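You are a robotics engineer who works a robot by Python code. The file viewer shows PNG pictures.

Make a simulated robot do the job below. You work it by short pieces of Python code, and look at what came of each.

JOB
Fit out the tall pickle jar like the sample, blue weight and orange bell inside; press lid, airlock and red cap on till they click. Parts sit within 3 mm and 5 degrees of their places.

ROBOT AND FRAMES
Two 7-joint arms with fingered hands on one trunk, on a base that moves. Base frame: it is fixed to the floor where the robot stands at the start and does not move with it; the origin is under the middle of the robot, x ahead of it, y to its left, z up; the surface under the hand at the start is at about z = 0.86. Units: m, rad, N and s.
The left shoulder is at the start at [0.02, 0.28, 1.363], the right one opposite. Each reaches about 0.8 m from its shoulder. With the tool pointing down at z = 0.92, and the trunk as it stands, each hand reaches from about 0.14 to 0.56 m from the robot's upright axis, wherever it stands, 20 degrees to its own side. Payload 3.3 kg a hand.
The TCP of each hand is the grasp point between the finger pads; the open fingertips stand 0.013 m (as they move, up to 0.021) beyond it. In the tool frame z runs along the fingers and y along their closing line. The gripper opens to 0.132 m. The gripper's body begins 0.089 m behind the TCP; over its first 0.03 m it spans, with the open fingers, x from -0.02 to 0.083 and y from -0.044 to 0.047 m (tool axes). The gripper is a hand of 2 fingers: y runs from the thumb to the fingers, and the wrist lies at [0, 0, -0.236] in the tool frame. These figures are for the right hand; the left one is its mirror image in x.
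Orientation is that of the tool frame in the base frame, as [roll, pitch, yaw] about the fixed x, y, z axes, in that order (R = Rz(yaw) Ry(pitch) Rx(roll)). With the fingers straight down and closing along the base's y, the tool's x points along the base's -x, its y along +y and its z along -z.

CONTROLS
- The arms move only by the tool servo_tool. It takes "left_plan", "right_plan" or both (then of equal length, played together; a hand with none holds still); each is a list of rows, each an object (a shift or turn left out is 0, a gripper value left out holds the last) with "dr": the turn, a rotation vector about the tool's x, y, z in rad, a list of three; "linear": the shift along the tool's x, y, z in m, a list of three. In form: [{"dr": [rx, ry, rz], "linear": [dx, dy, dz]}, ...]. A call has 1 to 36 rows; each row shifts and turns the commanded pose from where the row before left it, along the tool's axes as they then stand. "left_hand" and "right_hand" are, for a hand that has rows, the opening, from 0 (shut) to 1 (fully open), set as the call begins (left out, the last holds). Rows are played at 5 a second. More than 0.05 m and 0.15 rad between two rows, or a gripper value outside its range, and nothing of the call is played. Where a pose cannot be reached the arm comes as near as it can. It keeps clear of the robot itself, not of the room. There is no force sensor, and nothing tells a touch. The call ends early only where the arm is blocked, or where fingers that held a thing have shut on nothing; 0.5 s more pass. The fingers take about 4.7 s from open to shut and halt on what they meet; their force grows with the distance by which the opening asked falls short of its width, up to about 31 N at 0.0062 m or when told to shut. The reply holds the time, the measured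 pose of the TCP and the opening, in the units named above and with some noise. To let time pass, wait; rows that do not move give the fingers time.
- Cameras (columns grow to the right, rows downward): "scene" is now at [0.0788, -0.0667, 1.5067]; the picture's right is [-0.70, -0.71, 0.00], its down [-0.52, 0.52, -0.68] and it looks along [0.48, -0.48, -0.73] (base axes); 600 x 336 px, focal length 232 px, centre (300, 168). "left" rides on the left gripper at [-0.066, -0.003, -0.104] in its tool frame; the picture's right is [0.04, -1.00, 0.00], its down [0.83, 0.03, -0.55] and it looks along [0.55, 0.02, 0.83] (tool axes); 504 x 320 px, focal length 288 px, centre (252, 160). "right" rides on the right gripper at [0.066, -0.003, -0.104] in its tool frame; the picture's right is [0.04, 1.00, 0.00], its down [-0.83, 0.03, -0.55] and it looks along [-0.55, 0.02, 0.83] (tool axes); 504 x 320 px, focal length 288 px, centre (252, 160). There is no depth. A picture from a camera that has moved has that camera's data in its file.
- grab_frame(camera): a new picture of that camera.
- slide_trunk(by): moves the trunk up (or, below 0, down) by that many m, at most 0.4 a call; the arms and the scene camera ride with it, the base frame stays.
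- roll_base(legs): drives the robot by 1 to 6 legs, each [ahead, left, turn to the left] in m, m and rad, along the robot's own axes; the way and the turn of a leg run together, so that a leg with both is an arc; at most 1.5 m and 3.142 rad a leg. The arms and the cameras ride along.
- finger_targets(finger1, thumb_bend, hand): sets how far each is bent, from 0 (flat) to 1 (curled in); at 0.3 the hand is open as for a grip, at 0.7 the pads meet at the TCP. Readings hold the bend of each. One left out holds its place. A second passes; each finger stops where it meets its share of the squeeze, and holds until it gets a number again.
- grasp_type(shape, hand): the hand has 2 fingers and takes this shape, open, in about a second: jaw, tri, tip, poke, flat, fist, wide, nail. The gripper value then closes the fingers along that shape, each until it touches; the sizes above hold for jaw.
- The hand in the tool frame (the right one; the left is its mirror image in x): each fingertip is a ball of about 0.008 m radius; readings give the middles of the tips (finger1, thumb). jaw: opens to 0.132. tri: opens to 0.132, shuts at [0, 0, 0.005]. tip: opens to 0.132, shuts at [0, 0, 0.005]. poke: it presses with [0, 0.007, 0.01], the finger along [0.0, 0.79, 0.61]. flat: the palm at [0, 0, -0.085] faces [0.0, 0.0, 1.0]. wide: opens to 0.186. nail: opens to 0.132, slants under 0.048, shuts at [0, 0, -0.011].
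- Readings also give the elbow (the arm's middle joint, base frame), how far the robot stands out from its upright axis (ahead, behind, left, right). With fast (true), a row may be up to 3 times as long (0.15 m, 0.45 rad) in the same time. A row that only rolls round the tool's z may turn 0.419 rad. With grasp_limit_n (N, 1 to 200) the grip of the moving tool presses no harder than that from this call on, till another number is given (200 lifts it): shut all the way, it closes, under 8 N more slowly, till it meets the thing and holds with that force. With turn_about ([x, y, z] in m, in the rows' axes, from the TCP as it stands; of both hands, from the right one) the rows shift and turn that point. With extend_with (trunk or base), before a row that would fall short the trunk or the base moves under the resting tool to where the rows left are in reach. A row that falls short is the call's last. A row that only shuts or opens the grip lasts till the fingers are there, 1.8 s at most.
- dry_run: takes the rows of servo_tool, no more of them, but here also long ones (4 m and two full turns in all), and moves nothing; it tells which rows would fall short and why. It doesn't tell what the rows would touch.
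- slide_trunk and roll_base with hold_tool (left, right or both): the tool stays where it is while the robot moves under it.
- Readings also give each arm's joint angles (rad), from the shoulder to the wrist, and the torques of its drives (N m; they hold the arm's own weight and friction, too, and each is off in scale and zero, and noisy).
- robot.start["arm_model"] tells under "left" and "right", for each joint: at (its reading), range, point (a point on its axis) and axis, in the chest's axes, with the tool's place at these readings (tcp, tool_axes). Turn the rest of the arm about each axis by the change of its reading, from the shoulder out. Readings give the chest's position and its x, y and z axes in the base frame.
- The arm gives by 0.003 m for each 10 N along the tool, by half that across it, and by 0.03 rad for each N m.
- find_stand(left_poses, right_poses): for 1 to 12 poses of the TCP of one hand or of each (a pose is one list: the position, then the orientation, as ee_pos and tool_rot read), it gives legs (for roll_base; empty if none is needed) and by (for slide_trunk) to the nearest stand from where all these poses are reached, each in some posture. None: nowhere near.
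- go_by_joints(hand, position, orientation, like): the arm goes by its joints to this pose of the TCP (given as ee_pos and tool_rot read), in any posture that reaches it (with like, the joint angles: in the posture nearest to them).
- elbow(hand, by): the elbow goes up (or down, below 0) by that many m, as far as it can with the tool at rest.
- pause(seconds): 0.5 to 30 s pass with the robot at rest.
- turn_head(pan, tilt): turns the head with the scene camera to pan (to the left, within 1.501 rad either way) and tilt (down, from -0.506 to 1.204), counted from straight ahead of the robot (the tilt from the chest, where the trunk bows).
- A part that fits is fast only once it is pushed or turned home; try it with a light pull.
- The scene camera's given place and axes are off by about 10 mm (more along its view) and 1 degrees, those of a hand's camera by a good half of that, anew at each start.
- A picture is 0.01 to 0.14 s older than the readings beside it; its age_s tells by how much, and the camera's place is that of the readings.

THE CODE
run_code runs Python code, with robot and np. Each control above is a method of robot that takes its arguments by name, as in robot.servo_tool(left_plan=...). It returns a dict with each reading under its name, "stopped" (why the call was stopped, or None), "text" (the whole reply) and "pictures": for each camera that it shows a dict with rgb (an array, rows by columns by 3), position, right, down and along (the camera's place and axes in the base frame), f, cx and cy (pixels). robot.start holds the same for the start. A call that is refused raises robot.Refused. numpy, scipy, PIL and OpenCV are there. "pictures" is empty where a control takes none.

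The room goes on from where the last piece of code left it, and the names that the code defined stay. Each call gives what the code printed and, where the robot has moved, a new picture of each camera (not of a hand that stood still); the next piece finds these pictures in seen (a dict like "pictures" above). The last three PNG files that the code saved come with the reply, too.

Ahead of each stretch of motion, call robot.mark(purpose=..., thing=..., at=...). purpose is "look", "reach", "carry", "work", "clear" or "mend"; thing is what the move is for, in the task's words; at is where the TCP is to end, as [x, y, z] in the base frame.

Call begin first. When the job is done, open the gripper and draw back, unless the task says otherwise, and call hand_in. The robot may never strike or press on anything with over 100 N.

Request:
begin()

```text
The code runs in /workdir/runs/start0.
t: 0.0
left_ee_pos: [0.2835, -0.0221, 1.3421]
left_tool_rot: [3.139, 0.001, 3.142]
left_finger_gap: 0.132
left_shape: jaw
left_bend: [0.3, 0.3]
left_fingertips: [[0.0003, 0.0743, 0.0049], [-0.0001, -0.0753, 0.0055]]
left_joint angles: [2.635, -0.319, -1.822, 1.19, -1.443, 1.15, -1.693]
left_joint torques: [7.74, 7.73, 1.94, -3.9, 0.0, -0.07, 0.03]
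left_elbow: [0.1574, 0.1624, 1.5945]
right_ee_pos: [0.352, -0.4022, 1.1655]
right_tool_rot: [3.138, 0.001, -3.14]
right_finger_gap: 0.1319
right_shape: jaw
right_bend: [0.3, 0.3]
right_fingertips: [[0.0006, 0.0736, 0.0053], [0.0, -0.0732, 0.0052]]
right_joint angles: [-0.555, 2.379, 0.461, 1.941, -1.065, 0.515, 0.918]
right_joint torques: [8.94, 6.03, 3.88, -2.15, -0.02, 0.01, -0.01]
right_elbow: [0.1584, -0.4706, 1.5364]
trunk travel left (down, up): [-0.644, 0.117]
robot x, y, heading: [0.0029, -0.0029, -0.001]
stands out: [0.401, 0.28, 0.343, 0.552]
chest position: [0.0038, -0.0033, 1.3618]
chest axes: [[1.0, 0.0, -0.0051], [0.0, 1.0, 0.0022], [0.0051, -0.0022, 1.0]]
head pan, tilt: [-0.782, 0.82]
at 0 s; pictures: scene, right, left
```

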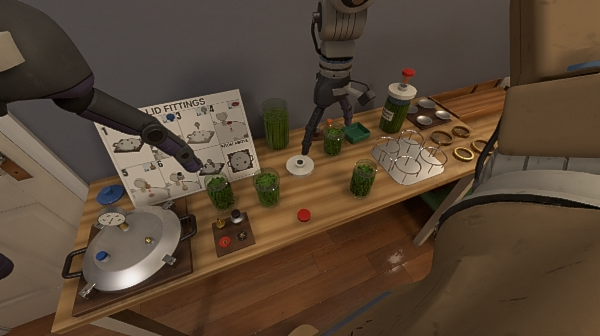

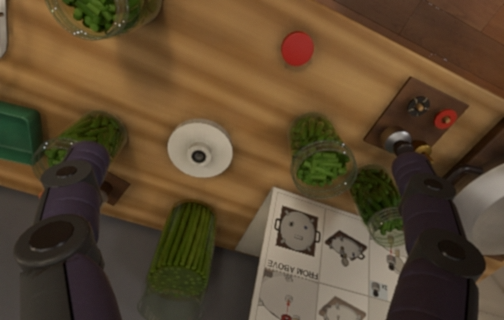

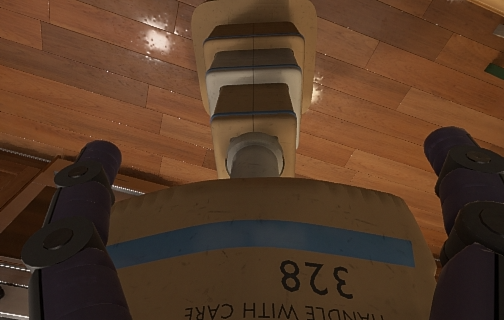

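```python
from PIL import Image
import cv2, os
print(robot.start.keys())
print(robot.start['arm_model'])
def save(p,name,box=None,s=3):
    im=Image.fromarray(p['rgb'])
    if box: im=im.crop(box)
    im=im.resize((int(im.width*s),int(im.height*s)),Image.LANCZOS)
    im.save(name)
P0=robot.start['pictures']
for k,v in P0.items(): print(k,{a:b for a,b in v.items() if a!='rgb'})
save(P0['scene'],'a.png',(240,40,500,230),6)
save(P0['scene'],'b.png',None,3)
save(P0['right'],'c.png',None,3)
```

```text
dict_keys(['stopped', 'text', 't', 'left_ee_pos', 'left_tool_rot', 'left_finger_gap', 'left_shape', 'left_bend', 'left_fingertips', 'left_joint angles', 'left_joint torques', 'left_elbow', 'right_ee_pos', 'right_tool_rot', 'right_finger_gap', 'right_shape', 'right_bend', 'right_fingertips', 'right_joint angles', 'right_joint torques', 'right_elbow', 'trunk travel left (down, up)', 'robot x, y, heading', 'stands out', 'chest position', 'chest axes', 'head pan, tilt', 'pictures', 'arm_model'])
{'left': {'at': [2.6358, -0.3187, -1.82212, 1.18997, -1.44339, 1.15052, -1.69332], 'range': [[-1.15192, 2.96706], [-0.40143, 2.56563], [-2.56563, 2.56563], [0.03491, 2.51327], [-1.46608, 1.46608], [-2.00713, 2.00713], [-3.00197, 3.00197]], 'point': [[0.0161, 0.2172, 0.0005], [0.0161, 0.2832, 0.0003], [0.0561, 0.256, 0.0731], [0.1514, 0.1664, 0.232], [0.2095, -0.0242, 0.2486], [0.2739, -0.0165, 0.2202], [0.2743, -0.0166, 0.1652]], 'axis': [[0.0, -1.0, 0.0022], [-0.8762, 0.0011, 0.482], [-0.4577, 0.3115, -0.8327], [0.8862, 0.2353, -0.3991], [-0.3983, -0.0529, -0.9157], [-0.122, 0.9925, -0.0043], [-0.0073, 0.0034, 1.0]], 'slides': [False, False, False, False, False, False, False], 'tcp': [0.2756, -0.0173, -0.0162], 'tool_axes': [[-1.0, 0.0002, -0.0073], [0.0002, 1.0, -0.0034], [0.0073, -0.0034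, -1.0]]}, 'right': {'at': [-0.55432, 2.37871, 0.45989, 1.94133, -1.06483, 0.5154, 0.91839], 'range': [[-1.15192, 2.96706], [-0.40143, 2.56563], [-2.56563, 2.56563], [0.03491, 2.51327], [-1.46608, 1.46608], [-2.00713, 2.00713], [-3.00197, 3.00197]], 'point': [[0.0161, -0.2112, 0.0014], [0.0161, -0.2772, 0.0016], [0.0492, -0.3375, 0.0555], [0.1526, -0.469, 0.1754], [0.3154, -0.3753, 0.1067], [0.3436, -0.3967, 0.0454], [0.344, -0.3969, -0.0096]], 'axis': [[0.0, -1.0, 0.0022], [-0.8518, 0.0012, 0.5239], [0.3787, -0.6896, 0.6172], [-0.0536, 0.6495, 0.7585], [0.6876, -0.5268, 0.4997], [0.6074, 0.7944, 0.0017], [0.0073, -0.0034, -1.0]], 'slides': [False, False, False, False, False, False, False], 'tcp': [0.3453, -0.3975, -0.191], 'tool_axes': [[-1.0, 0.0003, -0.0073], [0.0003, 1.0, -0.0034], [0.0073, -0.0034, -1.0]]}}
scene {'position': array([ 0.0788, -0.0667,  1.5067]), 'right': array([-7.045e-01, -7.097e-01,  4.000e-04]), 'down': array([-0.5213,  0.517 , -0.6789]), 'along': array([ 0.4816, -0.4785, -0.7342]), 'f': 232.1, 'cx': 300.0, 'cy': 168.0, 'age_s': 0.041}
right {'position': array([ 0.2853, -0.4061,  1.272 ]), 'right': array([-4.030e-02,  9.992e-01, -3.000e-04]), 'down': array([0.8324, 0.0338, 0.5531]), 'along': array([ 0.5527,  0.022 , -0.8331]), 'f': 287.9, 'cx': 252.0, 'cy': 160.0, 'age_s': 0.043}
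left {'position': array([ 0.3494, -0.0269,  1.4452]), 'right': array([-0.0423, -0.9991, -0.0024]), 'down': array([-0.8321,  0.0339,  0.5536]), 'along': array([-0.553 ,  0.0254, -0.8328]), 'f': 287.9, 'cx': 252.0, 'cy': 160.0, 'age_s': 0.028}
at 0 s; pictures: a.png, b.png, c.png
```

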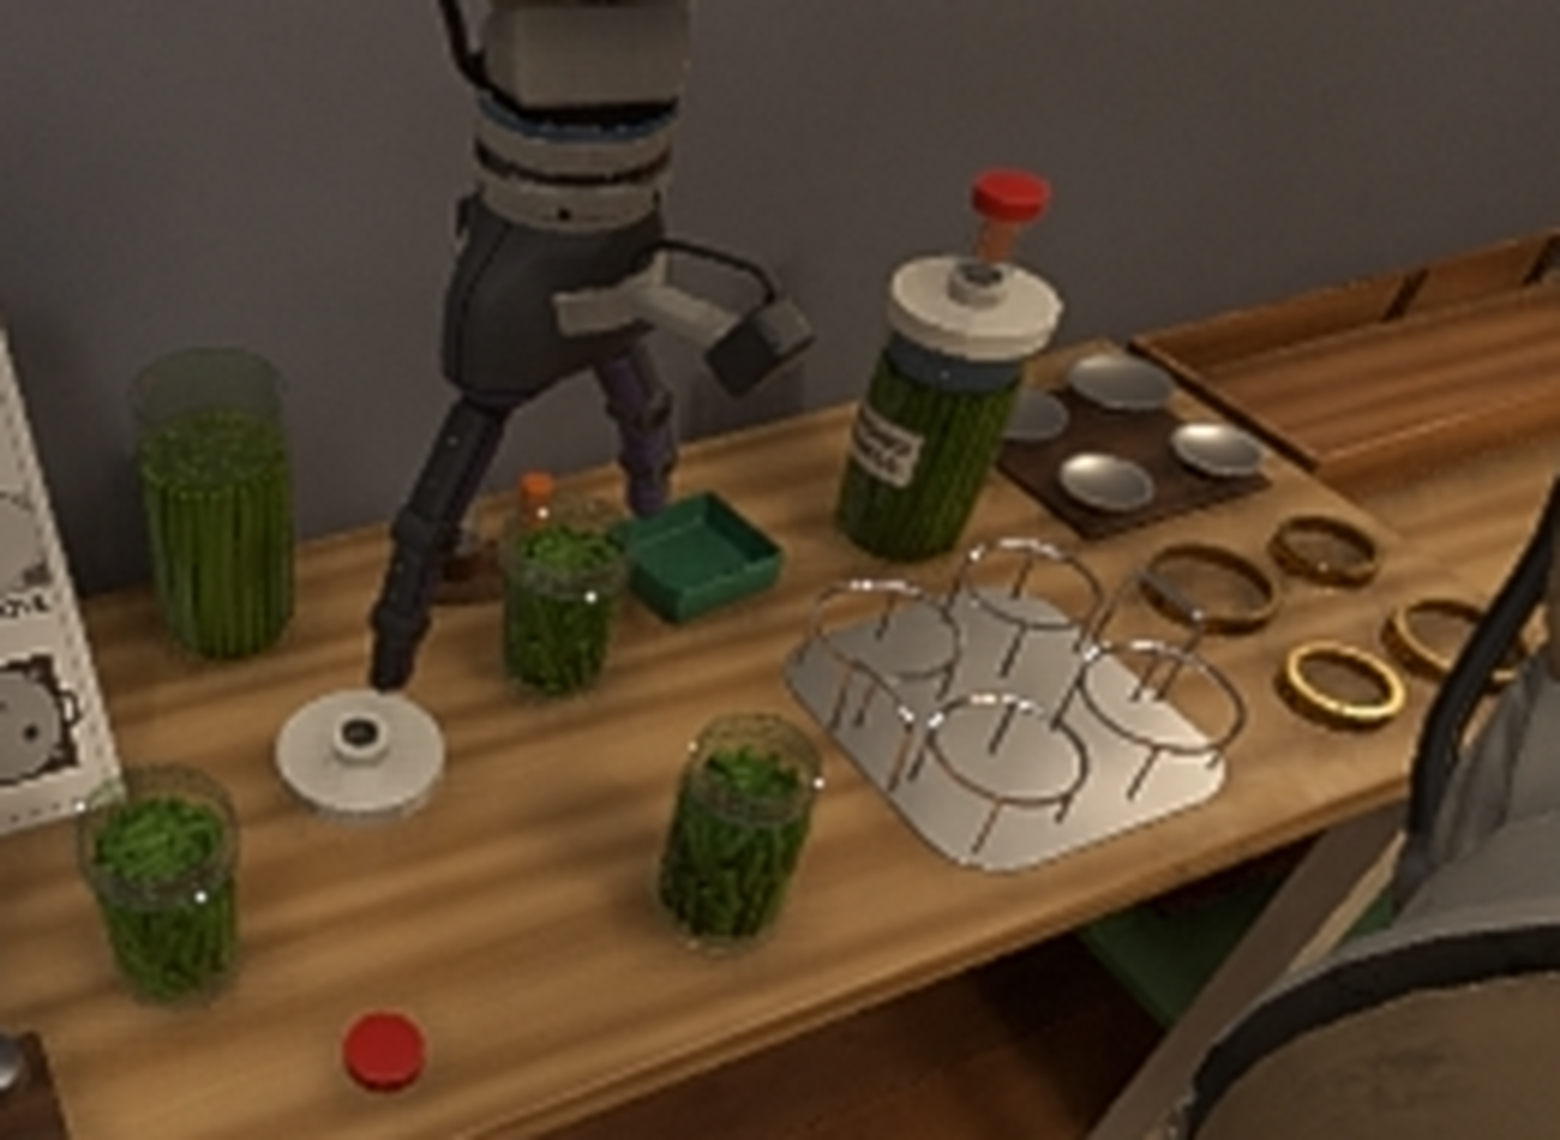

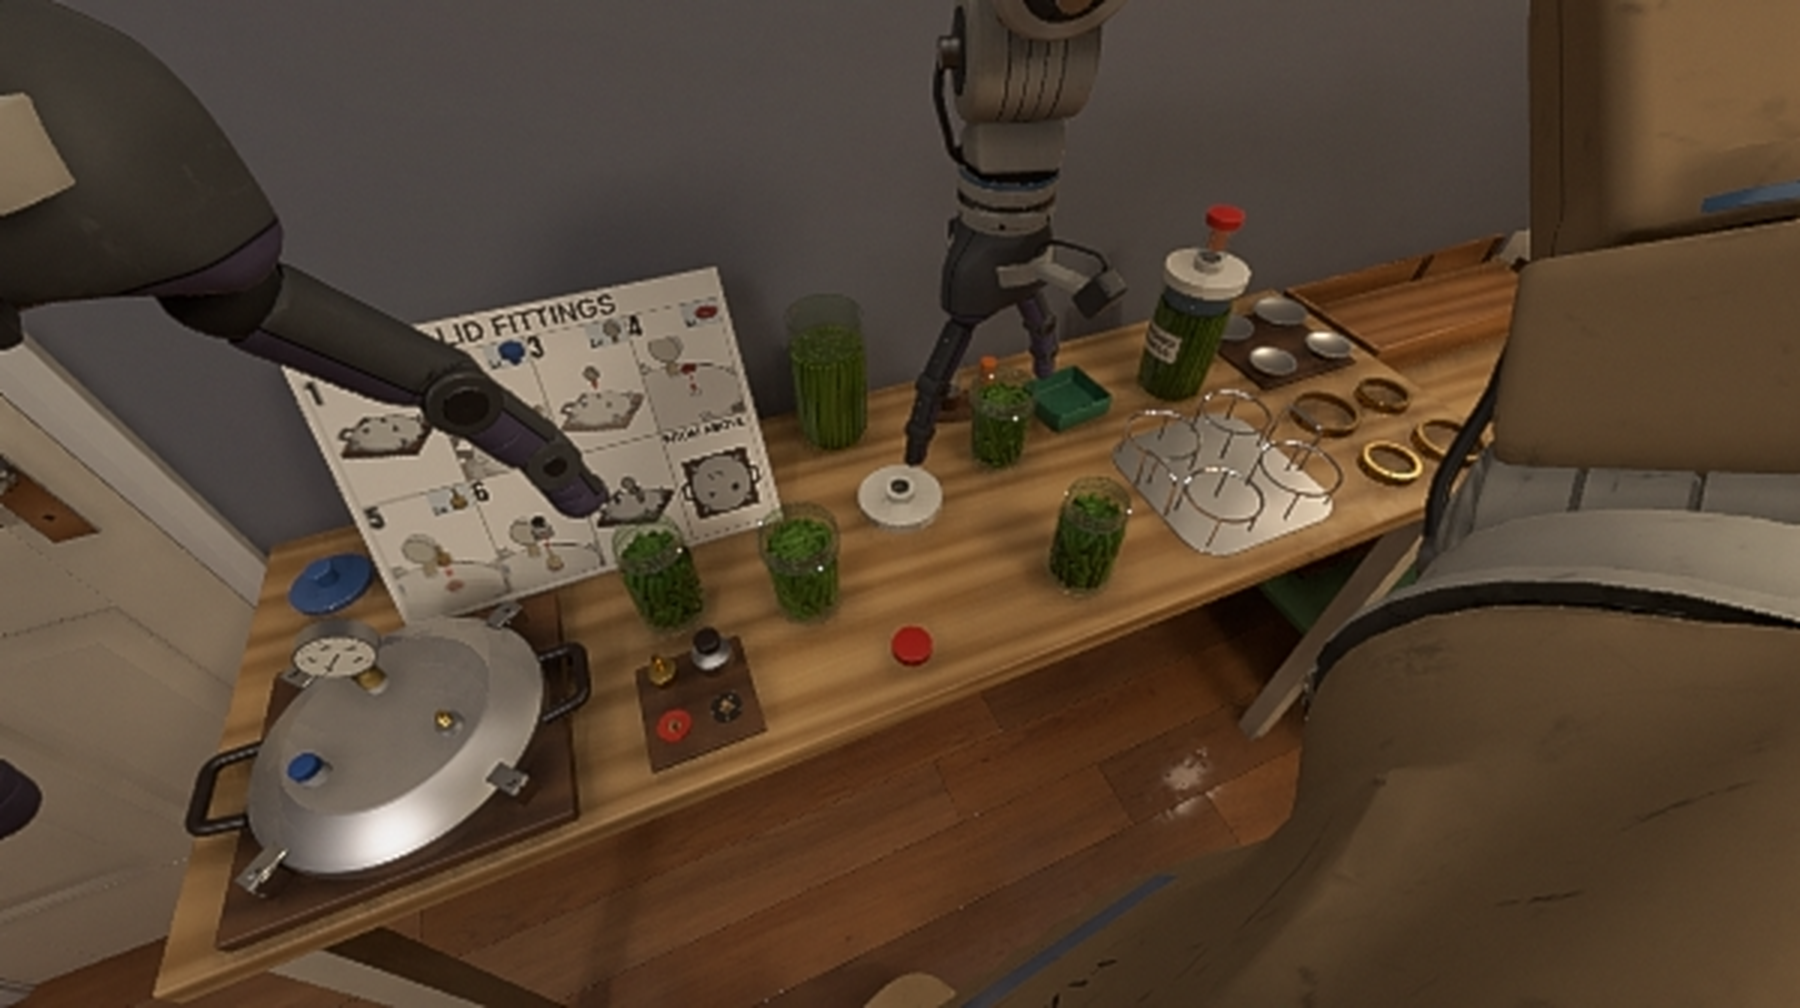

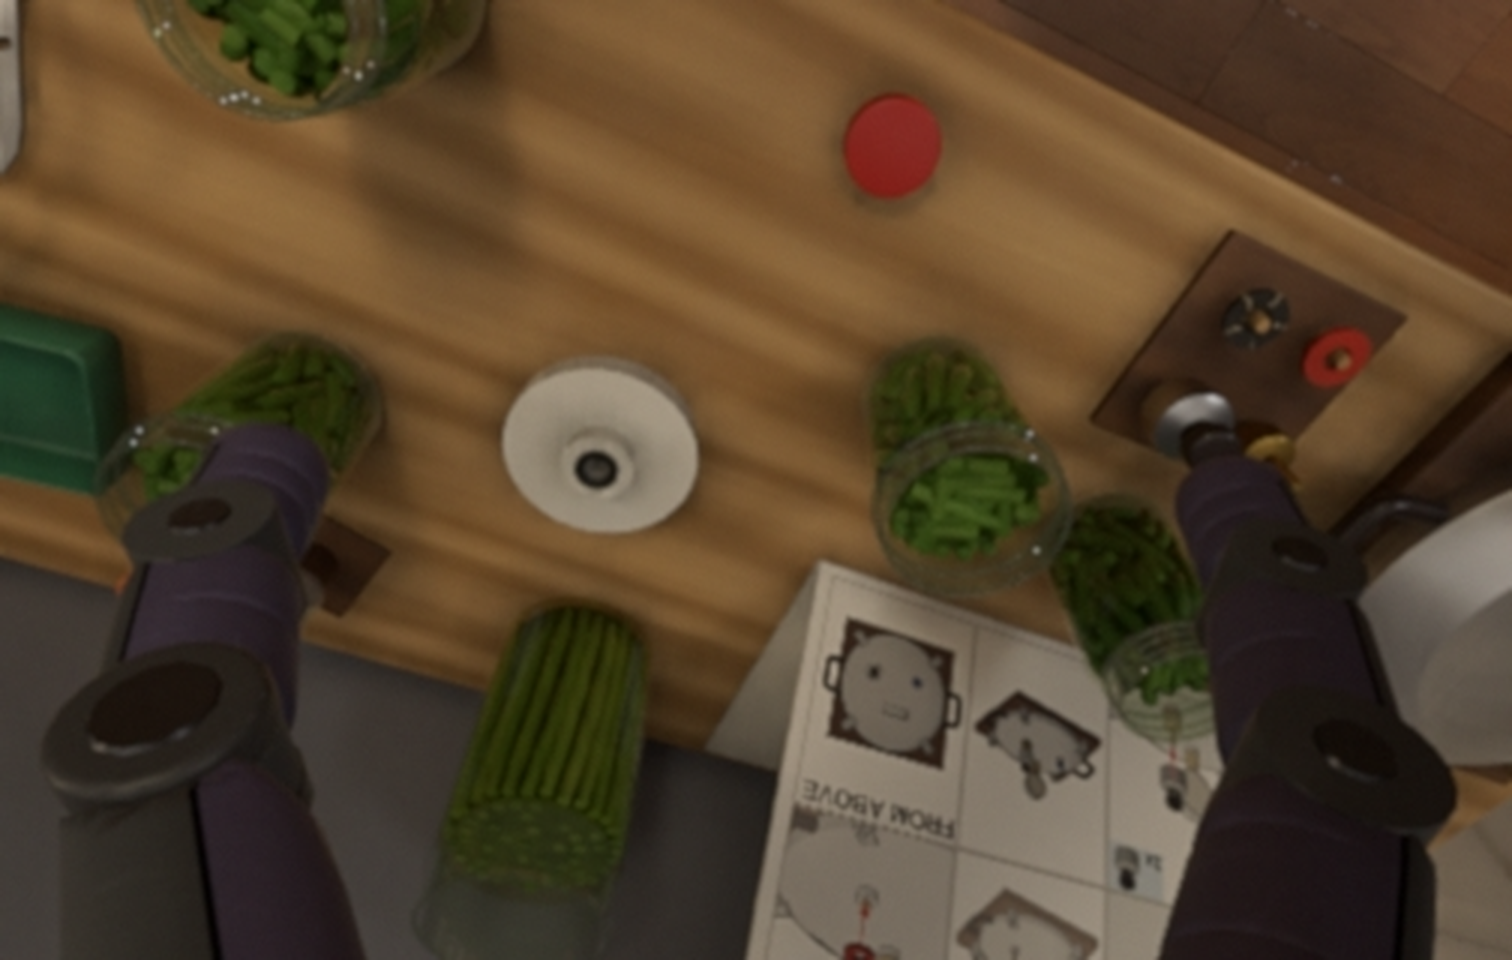

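```python
from scipy.spatial.transform import Rotation as Ro
np.set_printoptions(precision=4,suppress=True,linewidth=150)
def ray(p,u,v):
    d=p['along']+p['right']*(u-p['cx'])/p['f']+p['down']*(v-p['cy'])/p['f']
    return d/np.linalg.norm(d)
def hit(p,u,v,z):
    d=ray(p,u,v); return p['position']+d*(z-p['position'][2])/d[2]
def proj(p,X):
    d=np.asarray(X,float)-p['position']; w=d@p['along']
    return np.stack([p['cx']+p['f']*(d@p['right'])/w,p['cy']+p['f']*(d@p['down'])/w],-1)
def tri(obs):
    A=np.zeros((3,3));b=np.zeros(3)
    for p,u,v in obs:
        d=ray(p,u,v);M=np.eye(3)-np.outer(d,d);A+=M;b+=M@p['position']
    X=np.linalg.solve(A,b)
    return X,[ (proj(p,X)-[u,v]).round(1) for p,u,v in obs]
def avg(cam,n=8):
    ps=[robot.grab_frame(camera=cam)['pictures'][cam] for i in range(n)]
    q=dict(ps[-1]); q['f32']=np.mean([p['rgb'].astype(np.float32) for p in ps],0); q['rgb']=q['f32'].round().astype(np.uint8)
    for k in ['position','right','down','along']: q[k]=np.mean([p[k] for p in ps],0)
    return q
S0=avg('scene');R0=avg('right')
for n,(u,v) in dict(jarbase=(834,425),lid=(900,497),cap=(912,645),weight=(330,585),stand=(955,405),tray=(1070,405),sample=(1172,378),c1=(160,997),c2=(272,548),c3=(1275,290),edge=(1400,522),bean1=(998,450),bean2=(1080,575),bean3=(808,600),bean4=(675,610),board0=(405,622),board1=(780,520),pot=(395,760)).items():
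    print(n,hit(S0,u/3,v/3,0.86))
print(tri([(S0,912/3,644/3),(R0,893/3,147/3)]))
print(tri([(S0,900/3,486/3),(R0,597/3,469/3)]))
print(tri([(S0,825/3,315/3),(R0,515/3,935/3)]))
print(tri([(S0,653/3,771/3),(R0,1406/3,318/3)]))
print(tri([(S0,765/3,728/3),(R0,1232/3,231/3)]))
save(S0,'a.png',(295,105,375,165),16)
save(S0,'b.png',(80,165,160,225),16)
save(S0,'c.png',(365,60,435,140),14)
print(robot.grab_frame(camera='scene')['t'])
```

```text
jarbase [ 0.6766 -0.5291  0.86  ]
lid [ 0.5116 -0.4967  0.86  ]
cap [ 0.3488 -0.3531  0.86  ]
weight [0.8719 0.0626 0.86  ]
stand [ 0.586  -0.6834  0.86  ]
tray [ 0.468  -0.8024  0.86  ]
sample [ 0.397  -0.9653  0.86  ]
c1 [0.5371 0.2748 0.86  ]
c2 [0.9805 0.0949 0.86  ]
c3 [ 0.4018 -1.3219  0.86  ]
edge [ 0.0463 -0.9056  0.86  ]
bean1 [ 0.4801 -0.6536  0.86  ]
bean2 [ 0.2771 -0.5572  0.86  ]
bean3 [ 0.4716 -0.3116  0.86  ]
bean4 [ 0.5651 -0.1983  0.86  ]
board0 [0.7594 0.0198 0.86  ]
board1 [ 0.5885 -0.3636  0.86  ]
pot [0.6051 0.082  0.86  ]
(array([ 0.3588, -0.3465,  0.8708]), [array([-3.6, -2.1]), array([ -2.3, -10.5])])
(array([ 0.5002, -0.4737,  0.9196]), [array([-2.3, -2.8]), array([-0.3, -9.1])])
(array([ 0.6154, -0.4835,  1.0892]), [array([-0. , -1.3]), array([ 2. , -3.7])])
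(array([ 0.4306, -0.0835,  0.8712]), [array([-2.8, -2.7]), array([-0.3, -7.4])])
(array([ 0.3923, -0.1821,  0.8686]), [array([-2.9, -2.4]), array([-0.6, -8. ])])
Traceback (most recent call last):
  File "code2", line 34, in <module>
    print(robot.grab_frame(camera='scene')['t'])
          ~~~~~~~~~~~~~~~~~~~~~~~~~~~~~~~~^^^^^
KeyError: 't'
at 0 s; pictures: a.png, b.png, c.png
```

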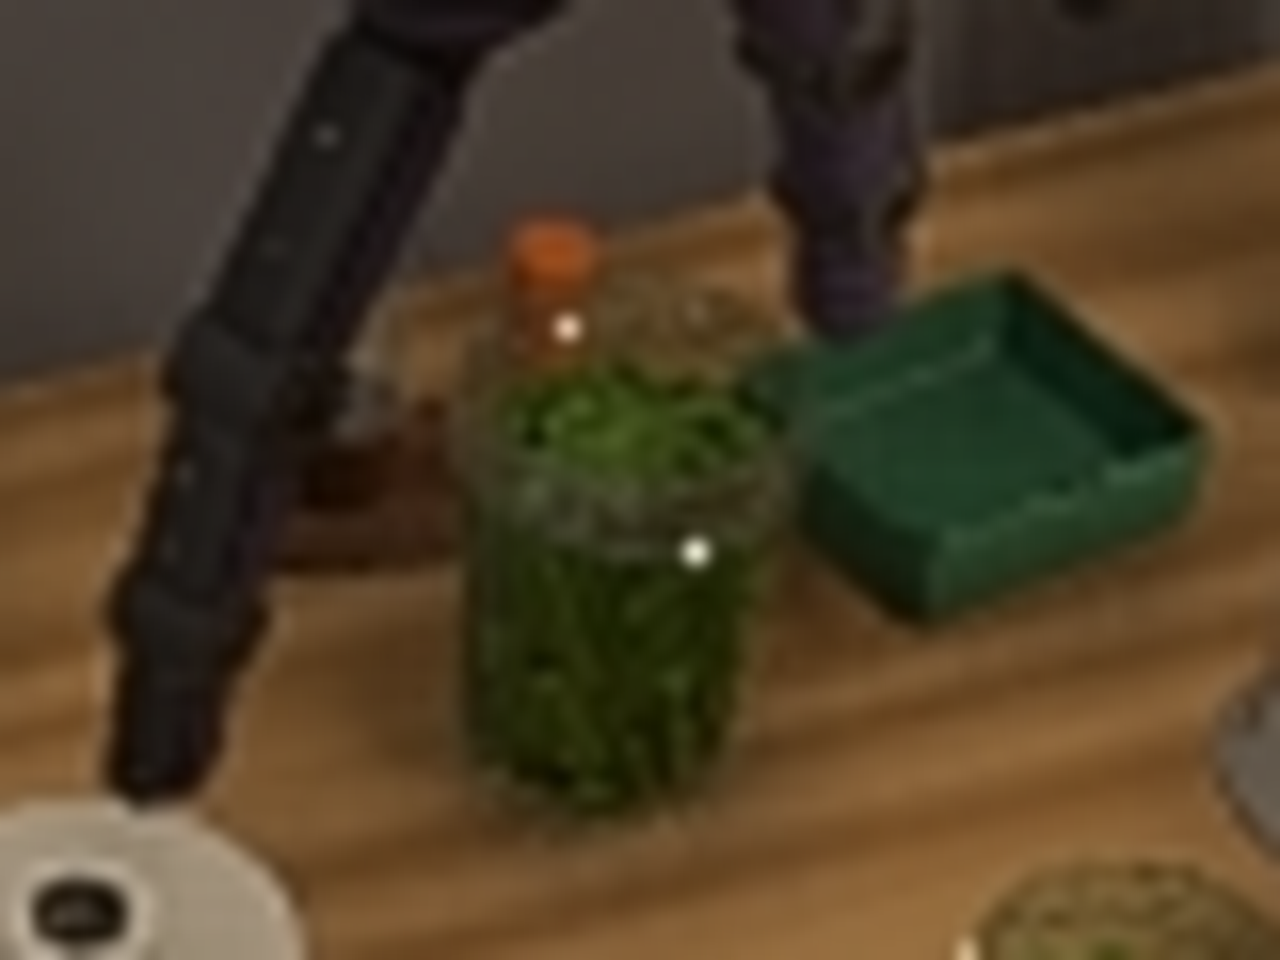

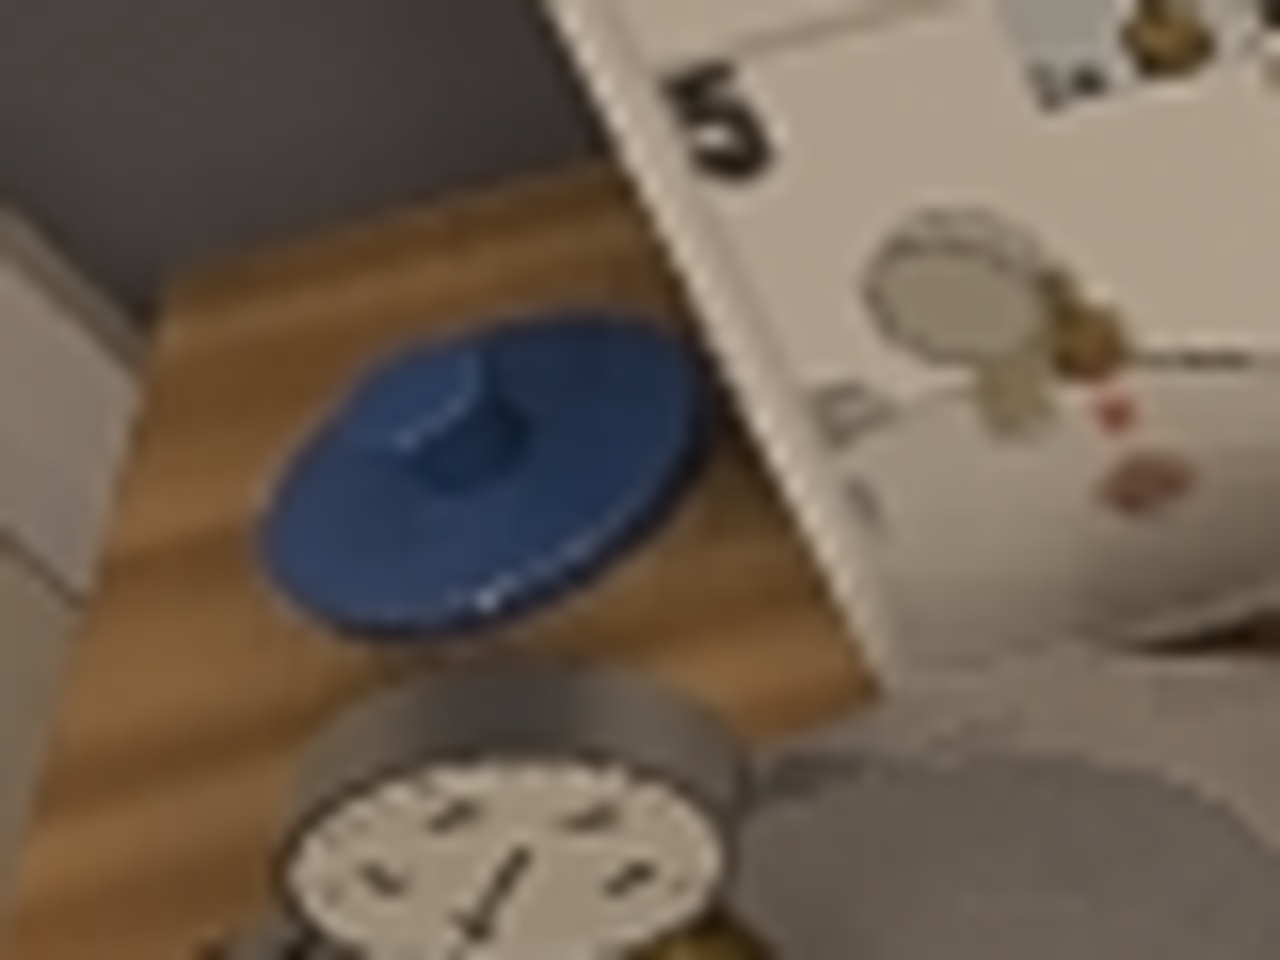

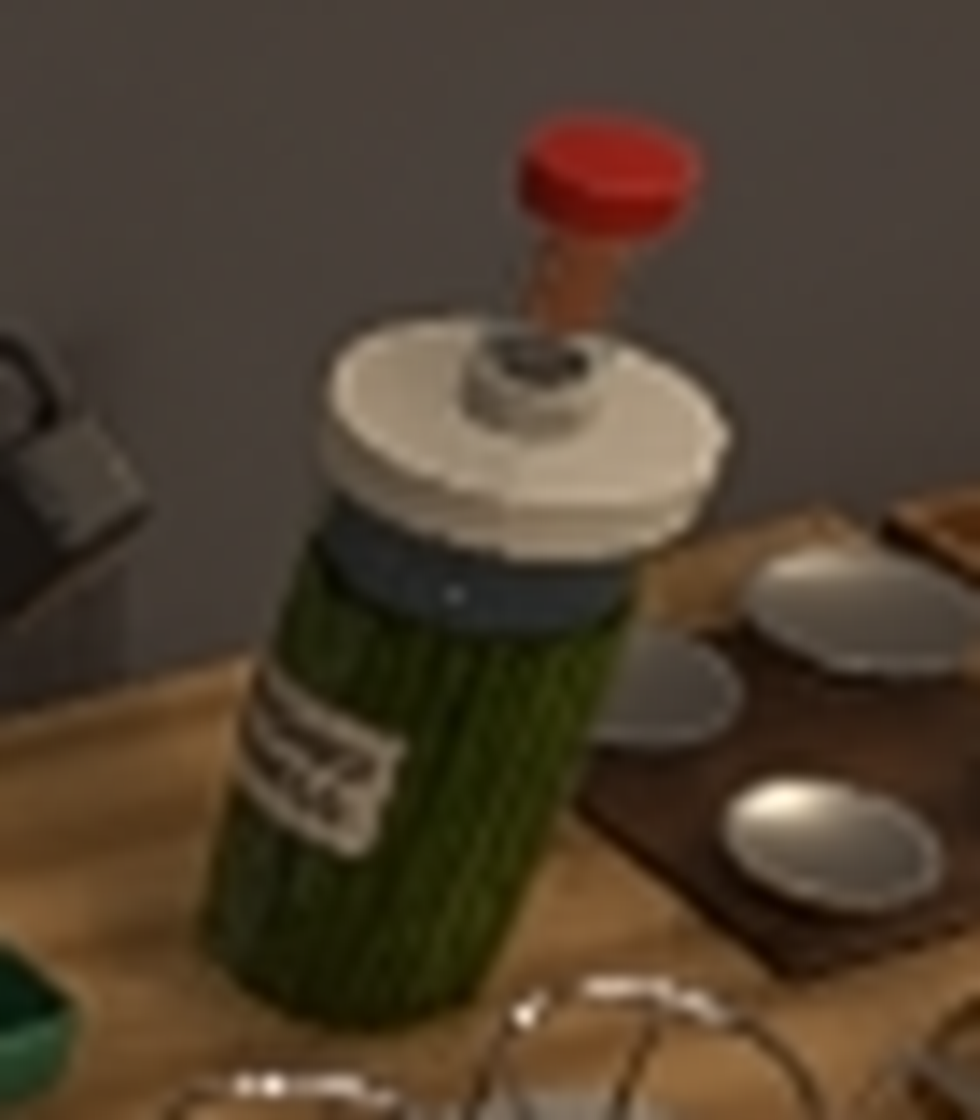

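```python
LOG=[]  # (name, picture, readings)
st=robot.start
LOG.append(('S0','scene',S0,st));LOG.append(('R0','right',R0,st))
robot.mark(purpose='look',thing='blue weight',at=list(st['right_ee_pos']))
r=robot.turn_head(pan=0.15,tilt=1.0)
print(r['text'])
S1=avg('scene');LOG.append(('S1','scene',S1,r))
save(S1,'a.png',None,3)
L0=avg('left');save(L0,'b.png',None,3)
```

```text
t: 1.6
left_ee_pos: [0.2832, -0.0218, 1.3425]
left_tool_rot: [3.139, -0.001, 3.142]
left_finger_gap: 0.132
left_shape: jaw
left_bend: [0.3, 0.3]
left_fingertips: [[0.0003, 0.0743, 0.0049], [-0.0001, -0.0753, 0.0055]]
left_joint angles: [2.639, -0.321, -1.826, 1.189, -1.443, 1.155, -1.696]
left_joint torques: [7.55, 7.71, 1.91, -3.87, 0.02, -0.03, 0.07]
left_elbow: [0.1536, 0.1625, 1.5946]
right_ee_pos: [0.352, -0.4021, 1.1659]
right_tool_rot: [3.138, -0.001, -3.14]
right_finger_gap: 0.1319
right_shape: jaw
right_bend: [0.3, 0.3]
right_fingertips: [[0.0006, 0.0736, 0.0053], [0.0, -0.0732, 0.0052]]
right_joint angles: [-0.553, 2.379, 0.459, 1.939, -1.065, 0.518, 0.916]
right_joint torques: [8.85, 5.89, 3.94, -2.2, -0.01, -0.04, -0.01]
right_elbow: [0.1584, -0.4706, 1.5364]
trunk travel left (down, up): [-0.644, 0.117]
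robot x, y, heading: [0.0029, -0.0029, -0.001]
stands out: [0.401, 0.28, 0.343, 0.552]
chest position: [0.0039, -0.0033, 1.3618]
chest axes: [[1.0, 0.0, -0.0051], [0.0, 1.0, 0.0022], [0.0051, -0.0022, 1.0]]
head pan, tilt: [0.152, 1.002]
at 2 s; pictures: scene, a.png, b.png
```

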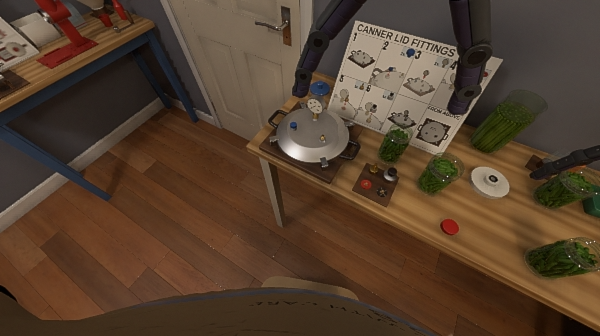

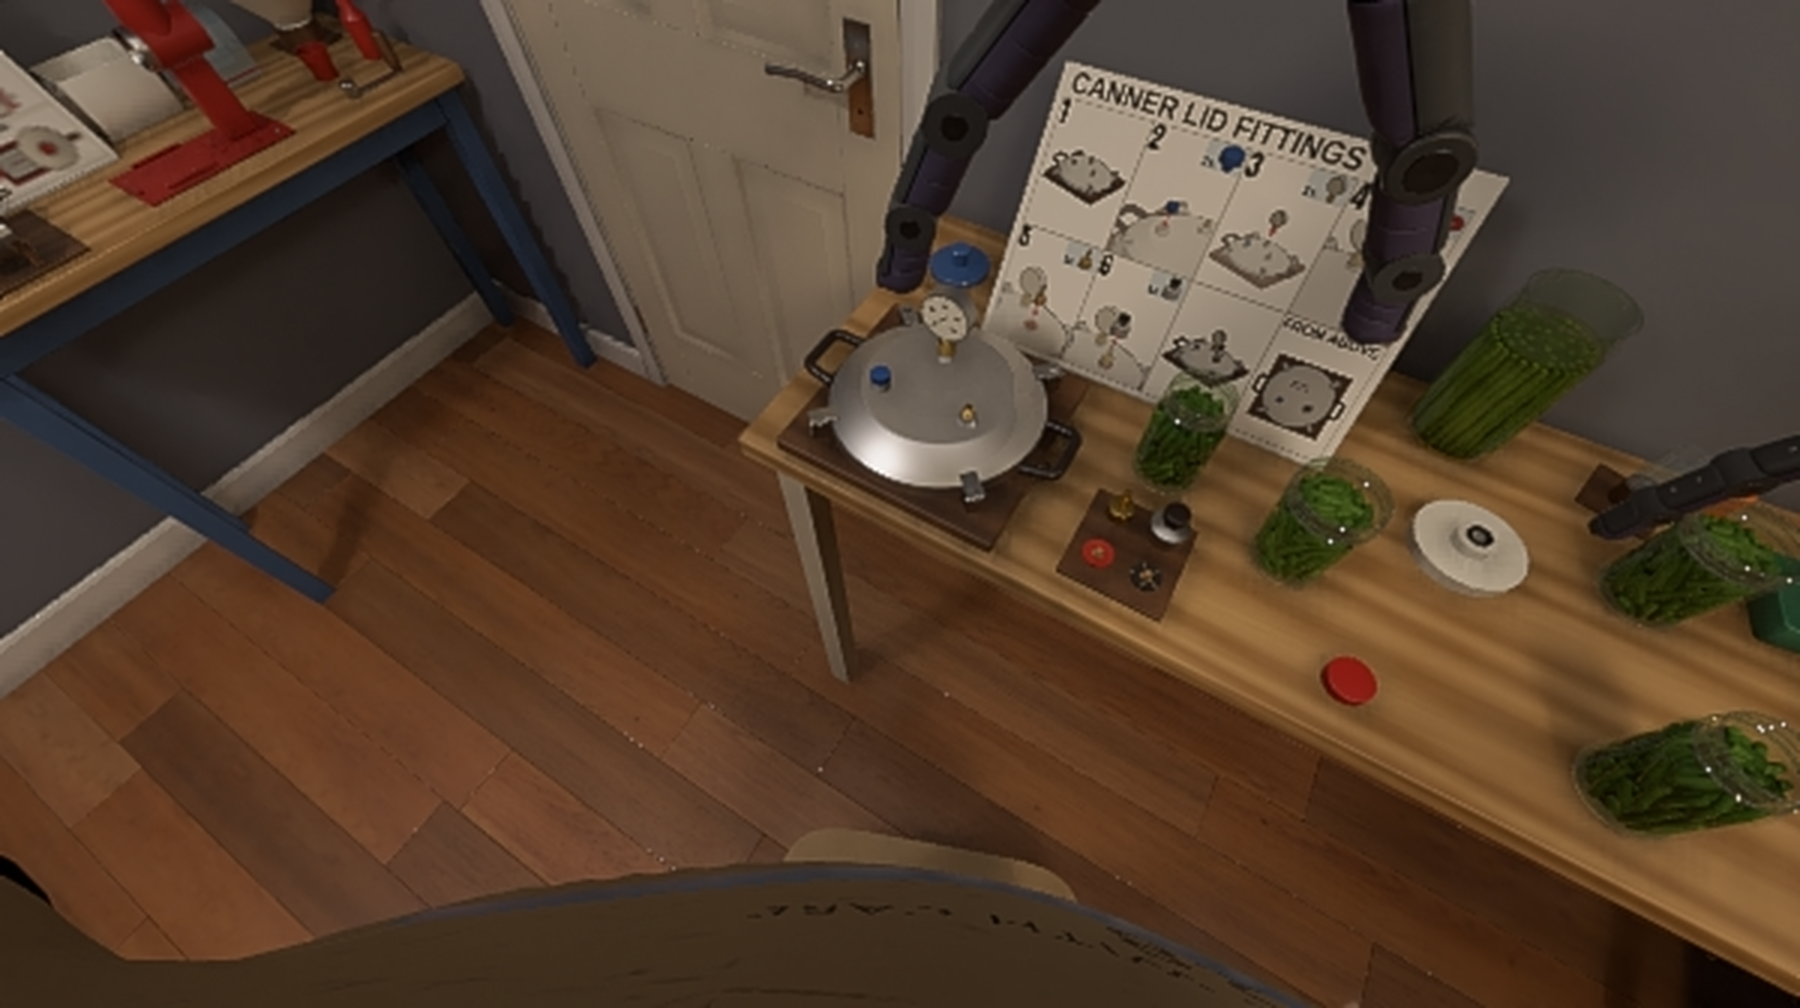

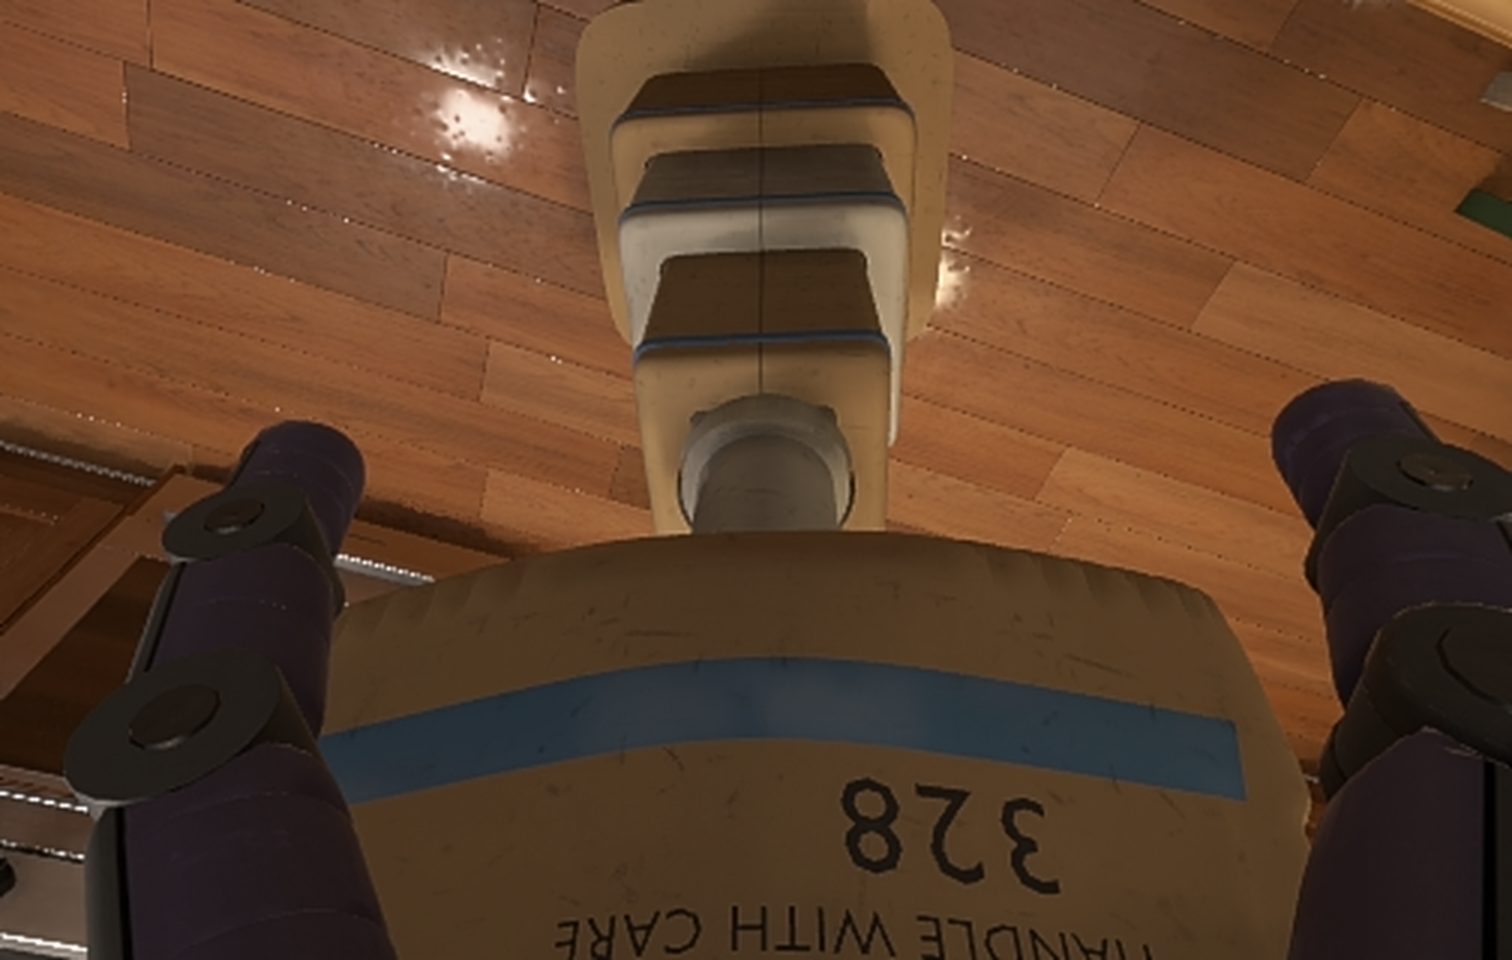

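```python
for n,(u,v,z) in dict(c1=(738,437,.86),edge=(1560,860,.86),back1=(950,218,.86),back2=(1780,515,.86),leg=(848,682,0),bleg=(325,598,0),bleg2=(585,362,0),door=(668,382,0),door2=(750,420,0),w=(960,266,.872),wl=(931,266,.872),wr=(989,266,.872),b0=(983,328,.86),b1=(1322,465,.86),cap=(1352,680,.87),lid=(1470,545,.88)).items():
    print(n,hit(S1,u/3,v/3,z))
for n,(u,v,z) in dict(base=(760,0,.25),baseL=(578,50,.25),baseR=(952,50,.25),s1L=(612,125,.5),s1R=(915,110,.5),s2L=(620,215,.7),s2R=(908,205,.7),s3L=(637,352,.9),s3R=(890,345,.9)).items():
    print(n,hit(L0,u/3,v/3,z))
AM=robot.start['arm_model']
def fk(q,hand='right',full=False):
    m=AM[hand];R=np.eye(3);t=np.zeros(3);pts=[];axs=[]
    for i in range(7):
        p=np.array(m['point'][i]);a=np.array(m['axis'][i]);a=a/np.linalg.norm(a)
        pts.append(R@p+t);axs.append(R@a)
        Ri=cv2.Rodrigues(a*(q[i]-m['at'][i]))[0]
        t=R@(p-Ri@p)+t;R=R@Ri
    X=R@np.array(m['tcp'])+t;Rt=R@np.array(m['tool_axes']).T
    return (X,Rt,np.array(pts),np.array(axs)) if full else (X,Rt)
def ik(X,Rt,q0,hand='right',it=200,margin=0.03):
    rg=np.array(AM[hand]['range']);q=np.array(q0,float)
    for k in range(it):
        x,R,pts,axs=fk(q,hand,True)
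        e=np.r_[X-x,0.3*cv2.Rodrigues(Rt@R.T)[0].ravel()]
        if np.linalg.norm(e)<2e-4:break
        J=np.vstack([np.cross(axs,x-pts).T,0.3*axs.T])
        w=np.ones(7)
        for _ in range(2):
            Jw=J*w;dq=w*(Jw.T@np.linalg.solve(Jw@Jw.T+1e-4*np.eye(6),e))
            w[((q<=rg[:,0]+margin+1e-6)&(dq<0))|((q>=rg[:,1]-margin-1e-6)&(dq>0))]=0
        q=np.clip(q+dq*min(1,0.2/np.abs(dq).max()),rg[:,0]+margin,rg[:,1]-margin)
    return q,np.linalg.norm(e)
print(fk(np.zeros(7),full=True))
def Rdown(yaw): # yaw: heading in which the camera looks (tool -x)
    return Ro.from_euler('xyz',[np.pi,0,np.pi+yaw]).as_matrix()
rng=np.random.default_rng(0);rg=np.array(AM['right']['range'])
q0=np.array(AM['right']['at'])
for dz in [-0.1,-0.2,-0.3,-0.4,-0.5,-0.6]:
    out=[]
    for ang in [0,-30,-60,-90]:
        a=np.radians(ang);ok=[]
        q=q0.copy()
        for d in np.arange(0.1,0.58,0.02):
            X=np.array([0.016+d*np.cos(a),-0.277+d*np.sin(a),dz])
            q1,e=ik(X,Rdown(a),q,it=60)
            if e>1e-3:
                for k in range(3):
                    q1,e=ik(X,Rdown(a),rng.uniform(rg[:,0],rg[:,1]),it=60)
                    if e<1e-3:break
            if e<1e-3: ok.append(d);q=q1
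        out.append((ang,round(min(ok),2),round(max(ok),2)) if ok else None)
    print(dz,out)
```

```text
c1 [0.5516 0.2682 0.86  ]
edge [ 0.2311 -0.5091  0.86  ]
back1 [0.9882 0.0733 0.86  ]
back2 [ 0.6148 -0.8543  0.86  ]
leg [0.5576 0.1984 0.    ]
bleg [0.571  1.4491 0.    ]
bleg2 [1.3795 1.1405 0.    ]
door [1.3405 0.8747 0.    ]
door2 [1.2398 0.6054 0.    ]
w [0.8698 0.047  0.872 ]
wl [0.8641 0.0857 0.872 ]
wr [0.8756 0.0084 0.872 ]
b0 [0.7694 0.006  0.86  ]
b1 [ 0.6102 -0.3859  0.86  ]
cap [ 0.3566 -0.3657  0.87  ]
lid [ 0.5137 -0.503   0.88  ]
base [ 0.2531 -0.0232  0.25  ]
baseL [0.208  0.2062 0.25  ]
baseR [ 0.1883 -0.2604  0.25  ]
s1L [0.1665 0.1333 0.5   ]
s1R [ 0.168  -0.1784  0.5   ]
s2L [0.1321 0.1024 0.7   ]
s2R [ 0.1304 -0.1449  0.7   ]
s3L [0.0958 0.0683 0.9   ]
s3R [ 0.094  -0.1061  0.9   ]
(array([ 0.0185, -0.279 , -0.7948]), array([[-0.0001,  1.    ,  0.003 ],
       [ 1.    ,  0.0001, -0.0023],
       [-0.0023,  0.0029, -1.    ]]), array([[ 0.0161, -0.2112,  0.0014],
       [ 0.0161, -0.2772,  0.0016],
       [ 0.0164, -0.2773, -0.0858],
       [ 0.0453, -0.2778, -0.2896],
       [ 0.0176, -0.2783, -0.4876],
       [ 0.0178, -0.2785, -0.5584],
       [ 0.018 , -0.2786, -0.6134]]), array([[ 0.    , -1.    ,  0.0022],
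       [-1.    ,  0.    , -0.0029],
       [ 0.003 , -0.0022, -1.    ],
       [ 0.    , -1.    ,  0.0023],
       [-1.    , -0.    , -0.003 ],
       [ 0.    , -1.    ,  0.0023],
       [ 0.003 , -0.0023, -1.    ]]))
-0.1 [(0, np.float64(0.2), np.float64(0.46)), (-30, np.float64(0.2), np.float64(0.44)), (-60, np.float64(0.2), np.float64(0.54)), (-90, np.float64(0.22), np.float64(0.54))]
code4:27: RuntimeWarning: divide by zero encountered in scalar divide
  q=np.clip(q+dq*min(1,0.2/np.abs(dq).max()),rg[:,0]+margin,rg[:,1]-margin)
-0.2 [(0, np.float64(0.24), np.float64(0.56)), (-30, np.float64(0.24), np.float64(0.56)), (-60, np.float64(0.24), np.float64(0.56)), (-90, np.float64(0.26), np.float64(0.56))]
-0.3 [(0, np.float64(0.24), np.float64(0.56)), (-30, np.float64(0.24), np.float64(0.56)), (-60, np.float64(0.24), np.float64(0.52)), (-90, np.float64(0.24), np.float64(0.56))]
-0.4 [(0, np.float64(0.2), np.float64(0.5)), (-30, np.float64(0.18), np.float64(0.52)), (-60, np.float64(0.18), np.float64(0.52)), (-90, np.float64(0.18), np.float64(0.52))]
-0.5 [(0, np.float64(0.16), np.float64(0.46)), (-30, np.float64(0.1), np.float64(0.48)), (-60, np.float64(0.1), np.float64(0.48)), (-90, np.float64(0.1), np.float64(0.48))]
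-0.6 [(0, np.float64(0.1), np.float64(0.42)), (-30, np.float64(0.1), np.float64(0.42)), (-60, np.float64(0.1), np.float64(0.42)), (-90, np.float64(0.1), np.float64(0.42))]
at 2 s; pictures: none, as the robot has not moved
```

```python
def Rz2(t): return np.array([[np.cos(t),-np.sin(t)],[np.sin(t),np.cos(t)]])
def legs_for(cur,wps):
    L=[];x=np.array(cur,float)
    for w in wps:
        w=np.array(w,float);th=w[2]-x[2]
        d=Rz2(-x[2]-th/2)@(w[:2]-x[:2])
        if abs(th)>1e-6:d*= (th/2)/np.sin(th/2)
        L.append([float(d[0]),float(d[1]),float(th)]);x=w
    return L
def show(r):
    print({k:r.get(k) for k in ['stopped','t','right_ee_pos','right_tool_rot','right_finger_gap','right_fingertips','right_joint angles','right_joint torques','right_elbow','robot x, y, heading','chest position']})
robot.mark(purpose='reach',thing='blue weight',at=[0.87,0.22,1.166])
r=robot.turn_head(pan=-0.8,tilt=0.75)
L=legs_for(r['robot x, y, heading'],[(0.06,0.14,0.3),(0.16,0.44,0.3),(0.405,0.516,0.3)])
print(L)
r=robot.roll_base(legs=L);show(r);cur=r
S2=avg('scene');R2=avg('right');LOG+= [('S2','scene',S2,r),('R2','right',R2,r)]
save(S2,'a.png');save(R2,'b.png')
```

```text
[[0.07804142287574149, 0.13330401846376178, 0.301], [0.18418971091096245, 0.25704892607154783, 0.0], [0.2565169755420353, 0.0002031225415178634, 0.0]]
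{'stopped': None, 't': 8.9, 'right_ee_pos': [0.851, 0.2452, 1.1652], 'right_tool_rot': [3.14, -0.005, -2.837], 'right_finger_gap': 0.1319, 'right_fingertips': [[0.0006, 0.0736, 0.0053], [0.0, -0.0732, 0.0052]], 'right_joint angles': [-0.557, 2.381, 0.461, 1.939, -1.065, 0.518, 0.916], 'right_joint torques': [9.42, 5.31, 3.81, -1.96, -0.12, -0.09, 0.03], 'right_elbow': [0.6882, 0.1168, 1.5356], 'robot x, y, heading': [0.3952, 0.5225, 0.303], 'chest position': [0.3997, 0.5205, 1.3628]}
at 9 s; pictures: scene, right, left, a.png, b.png
```

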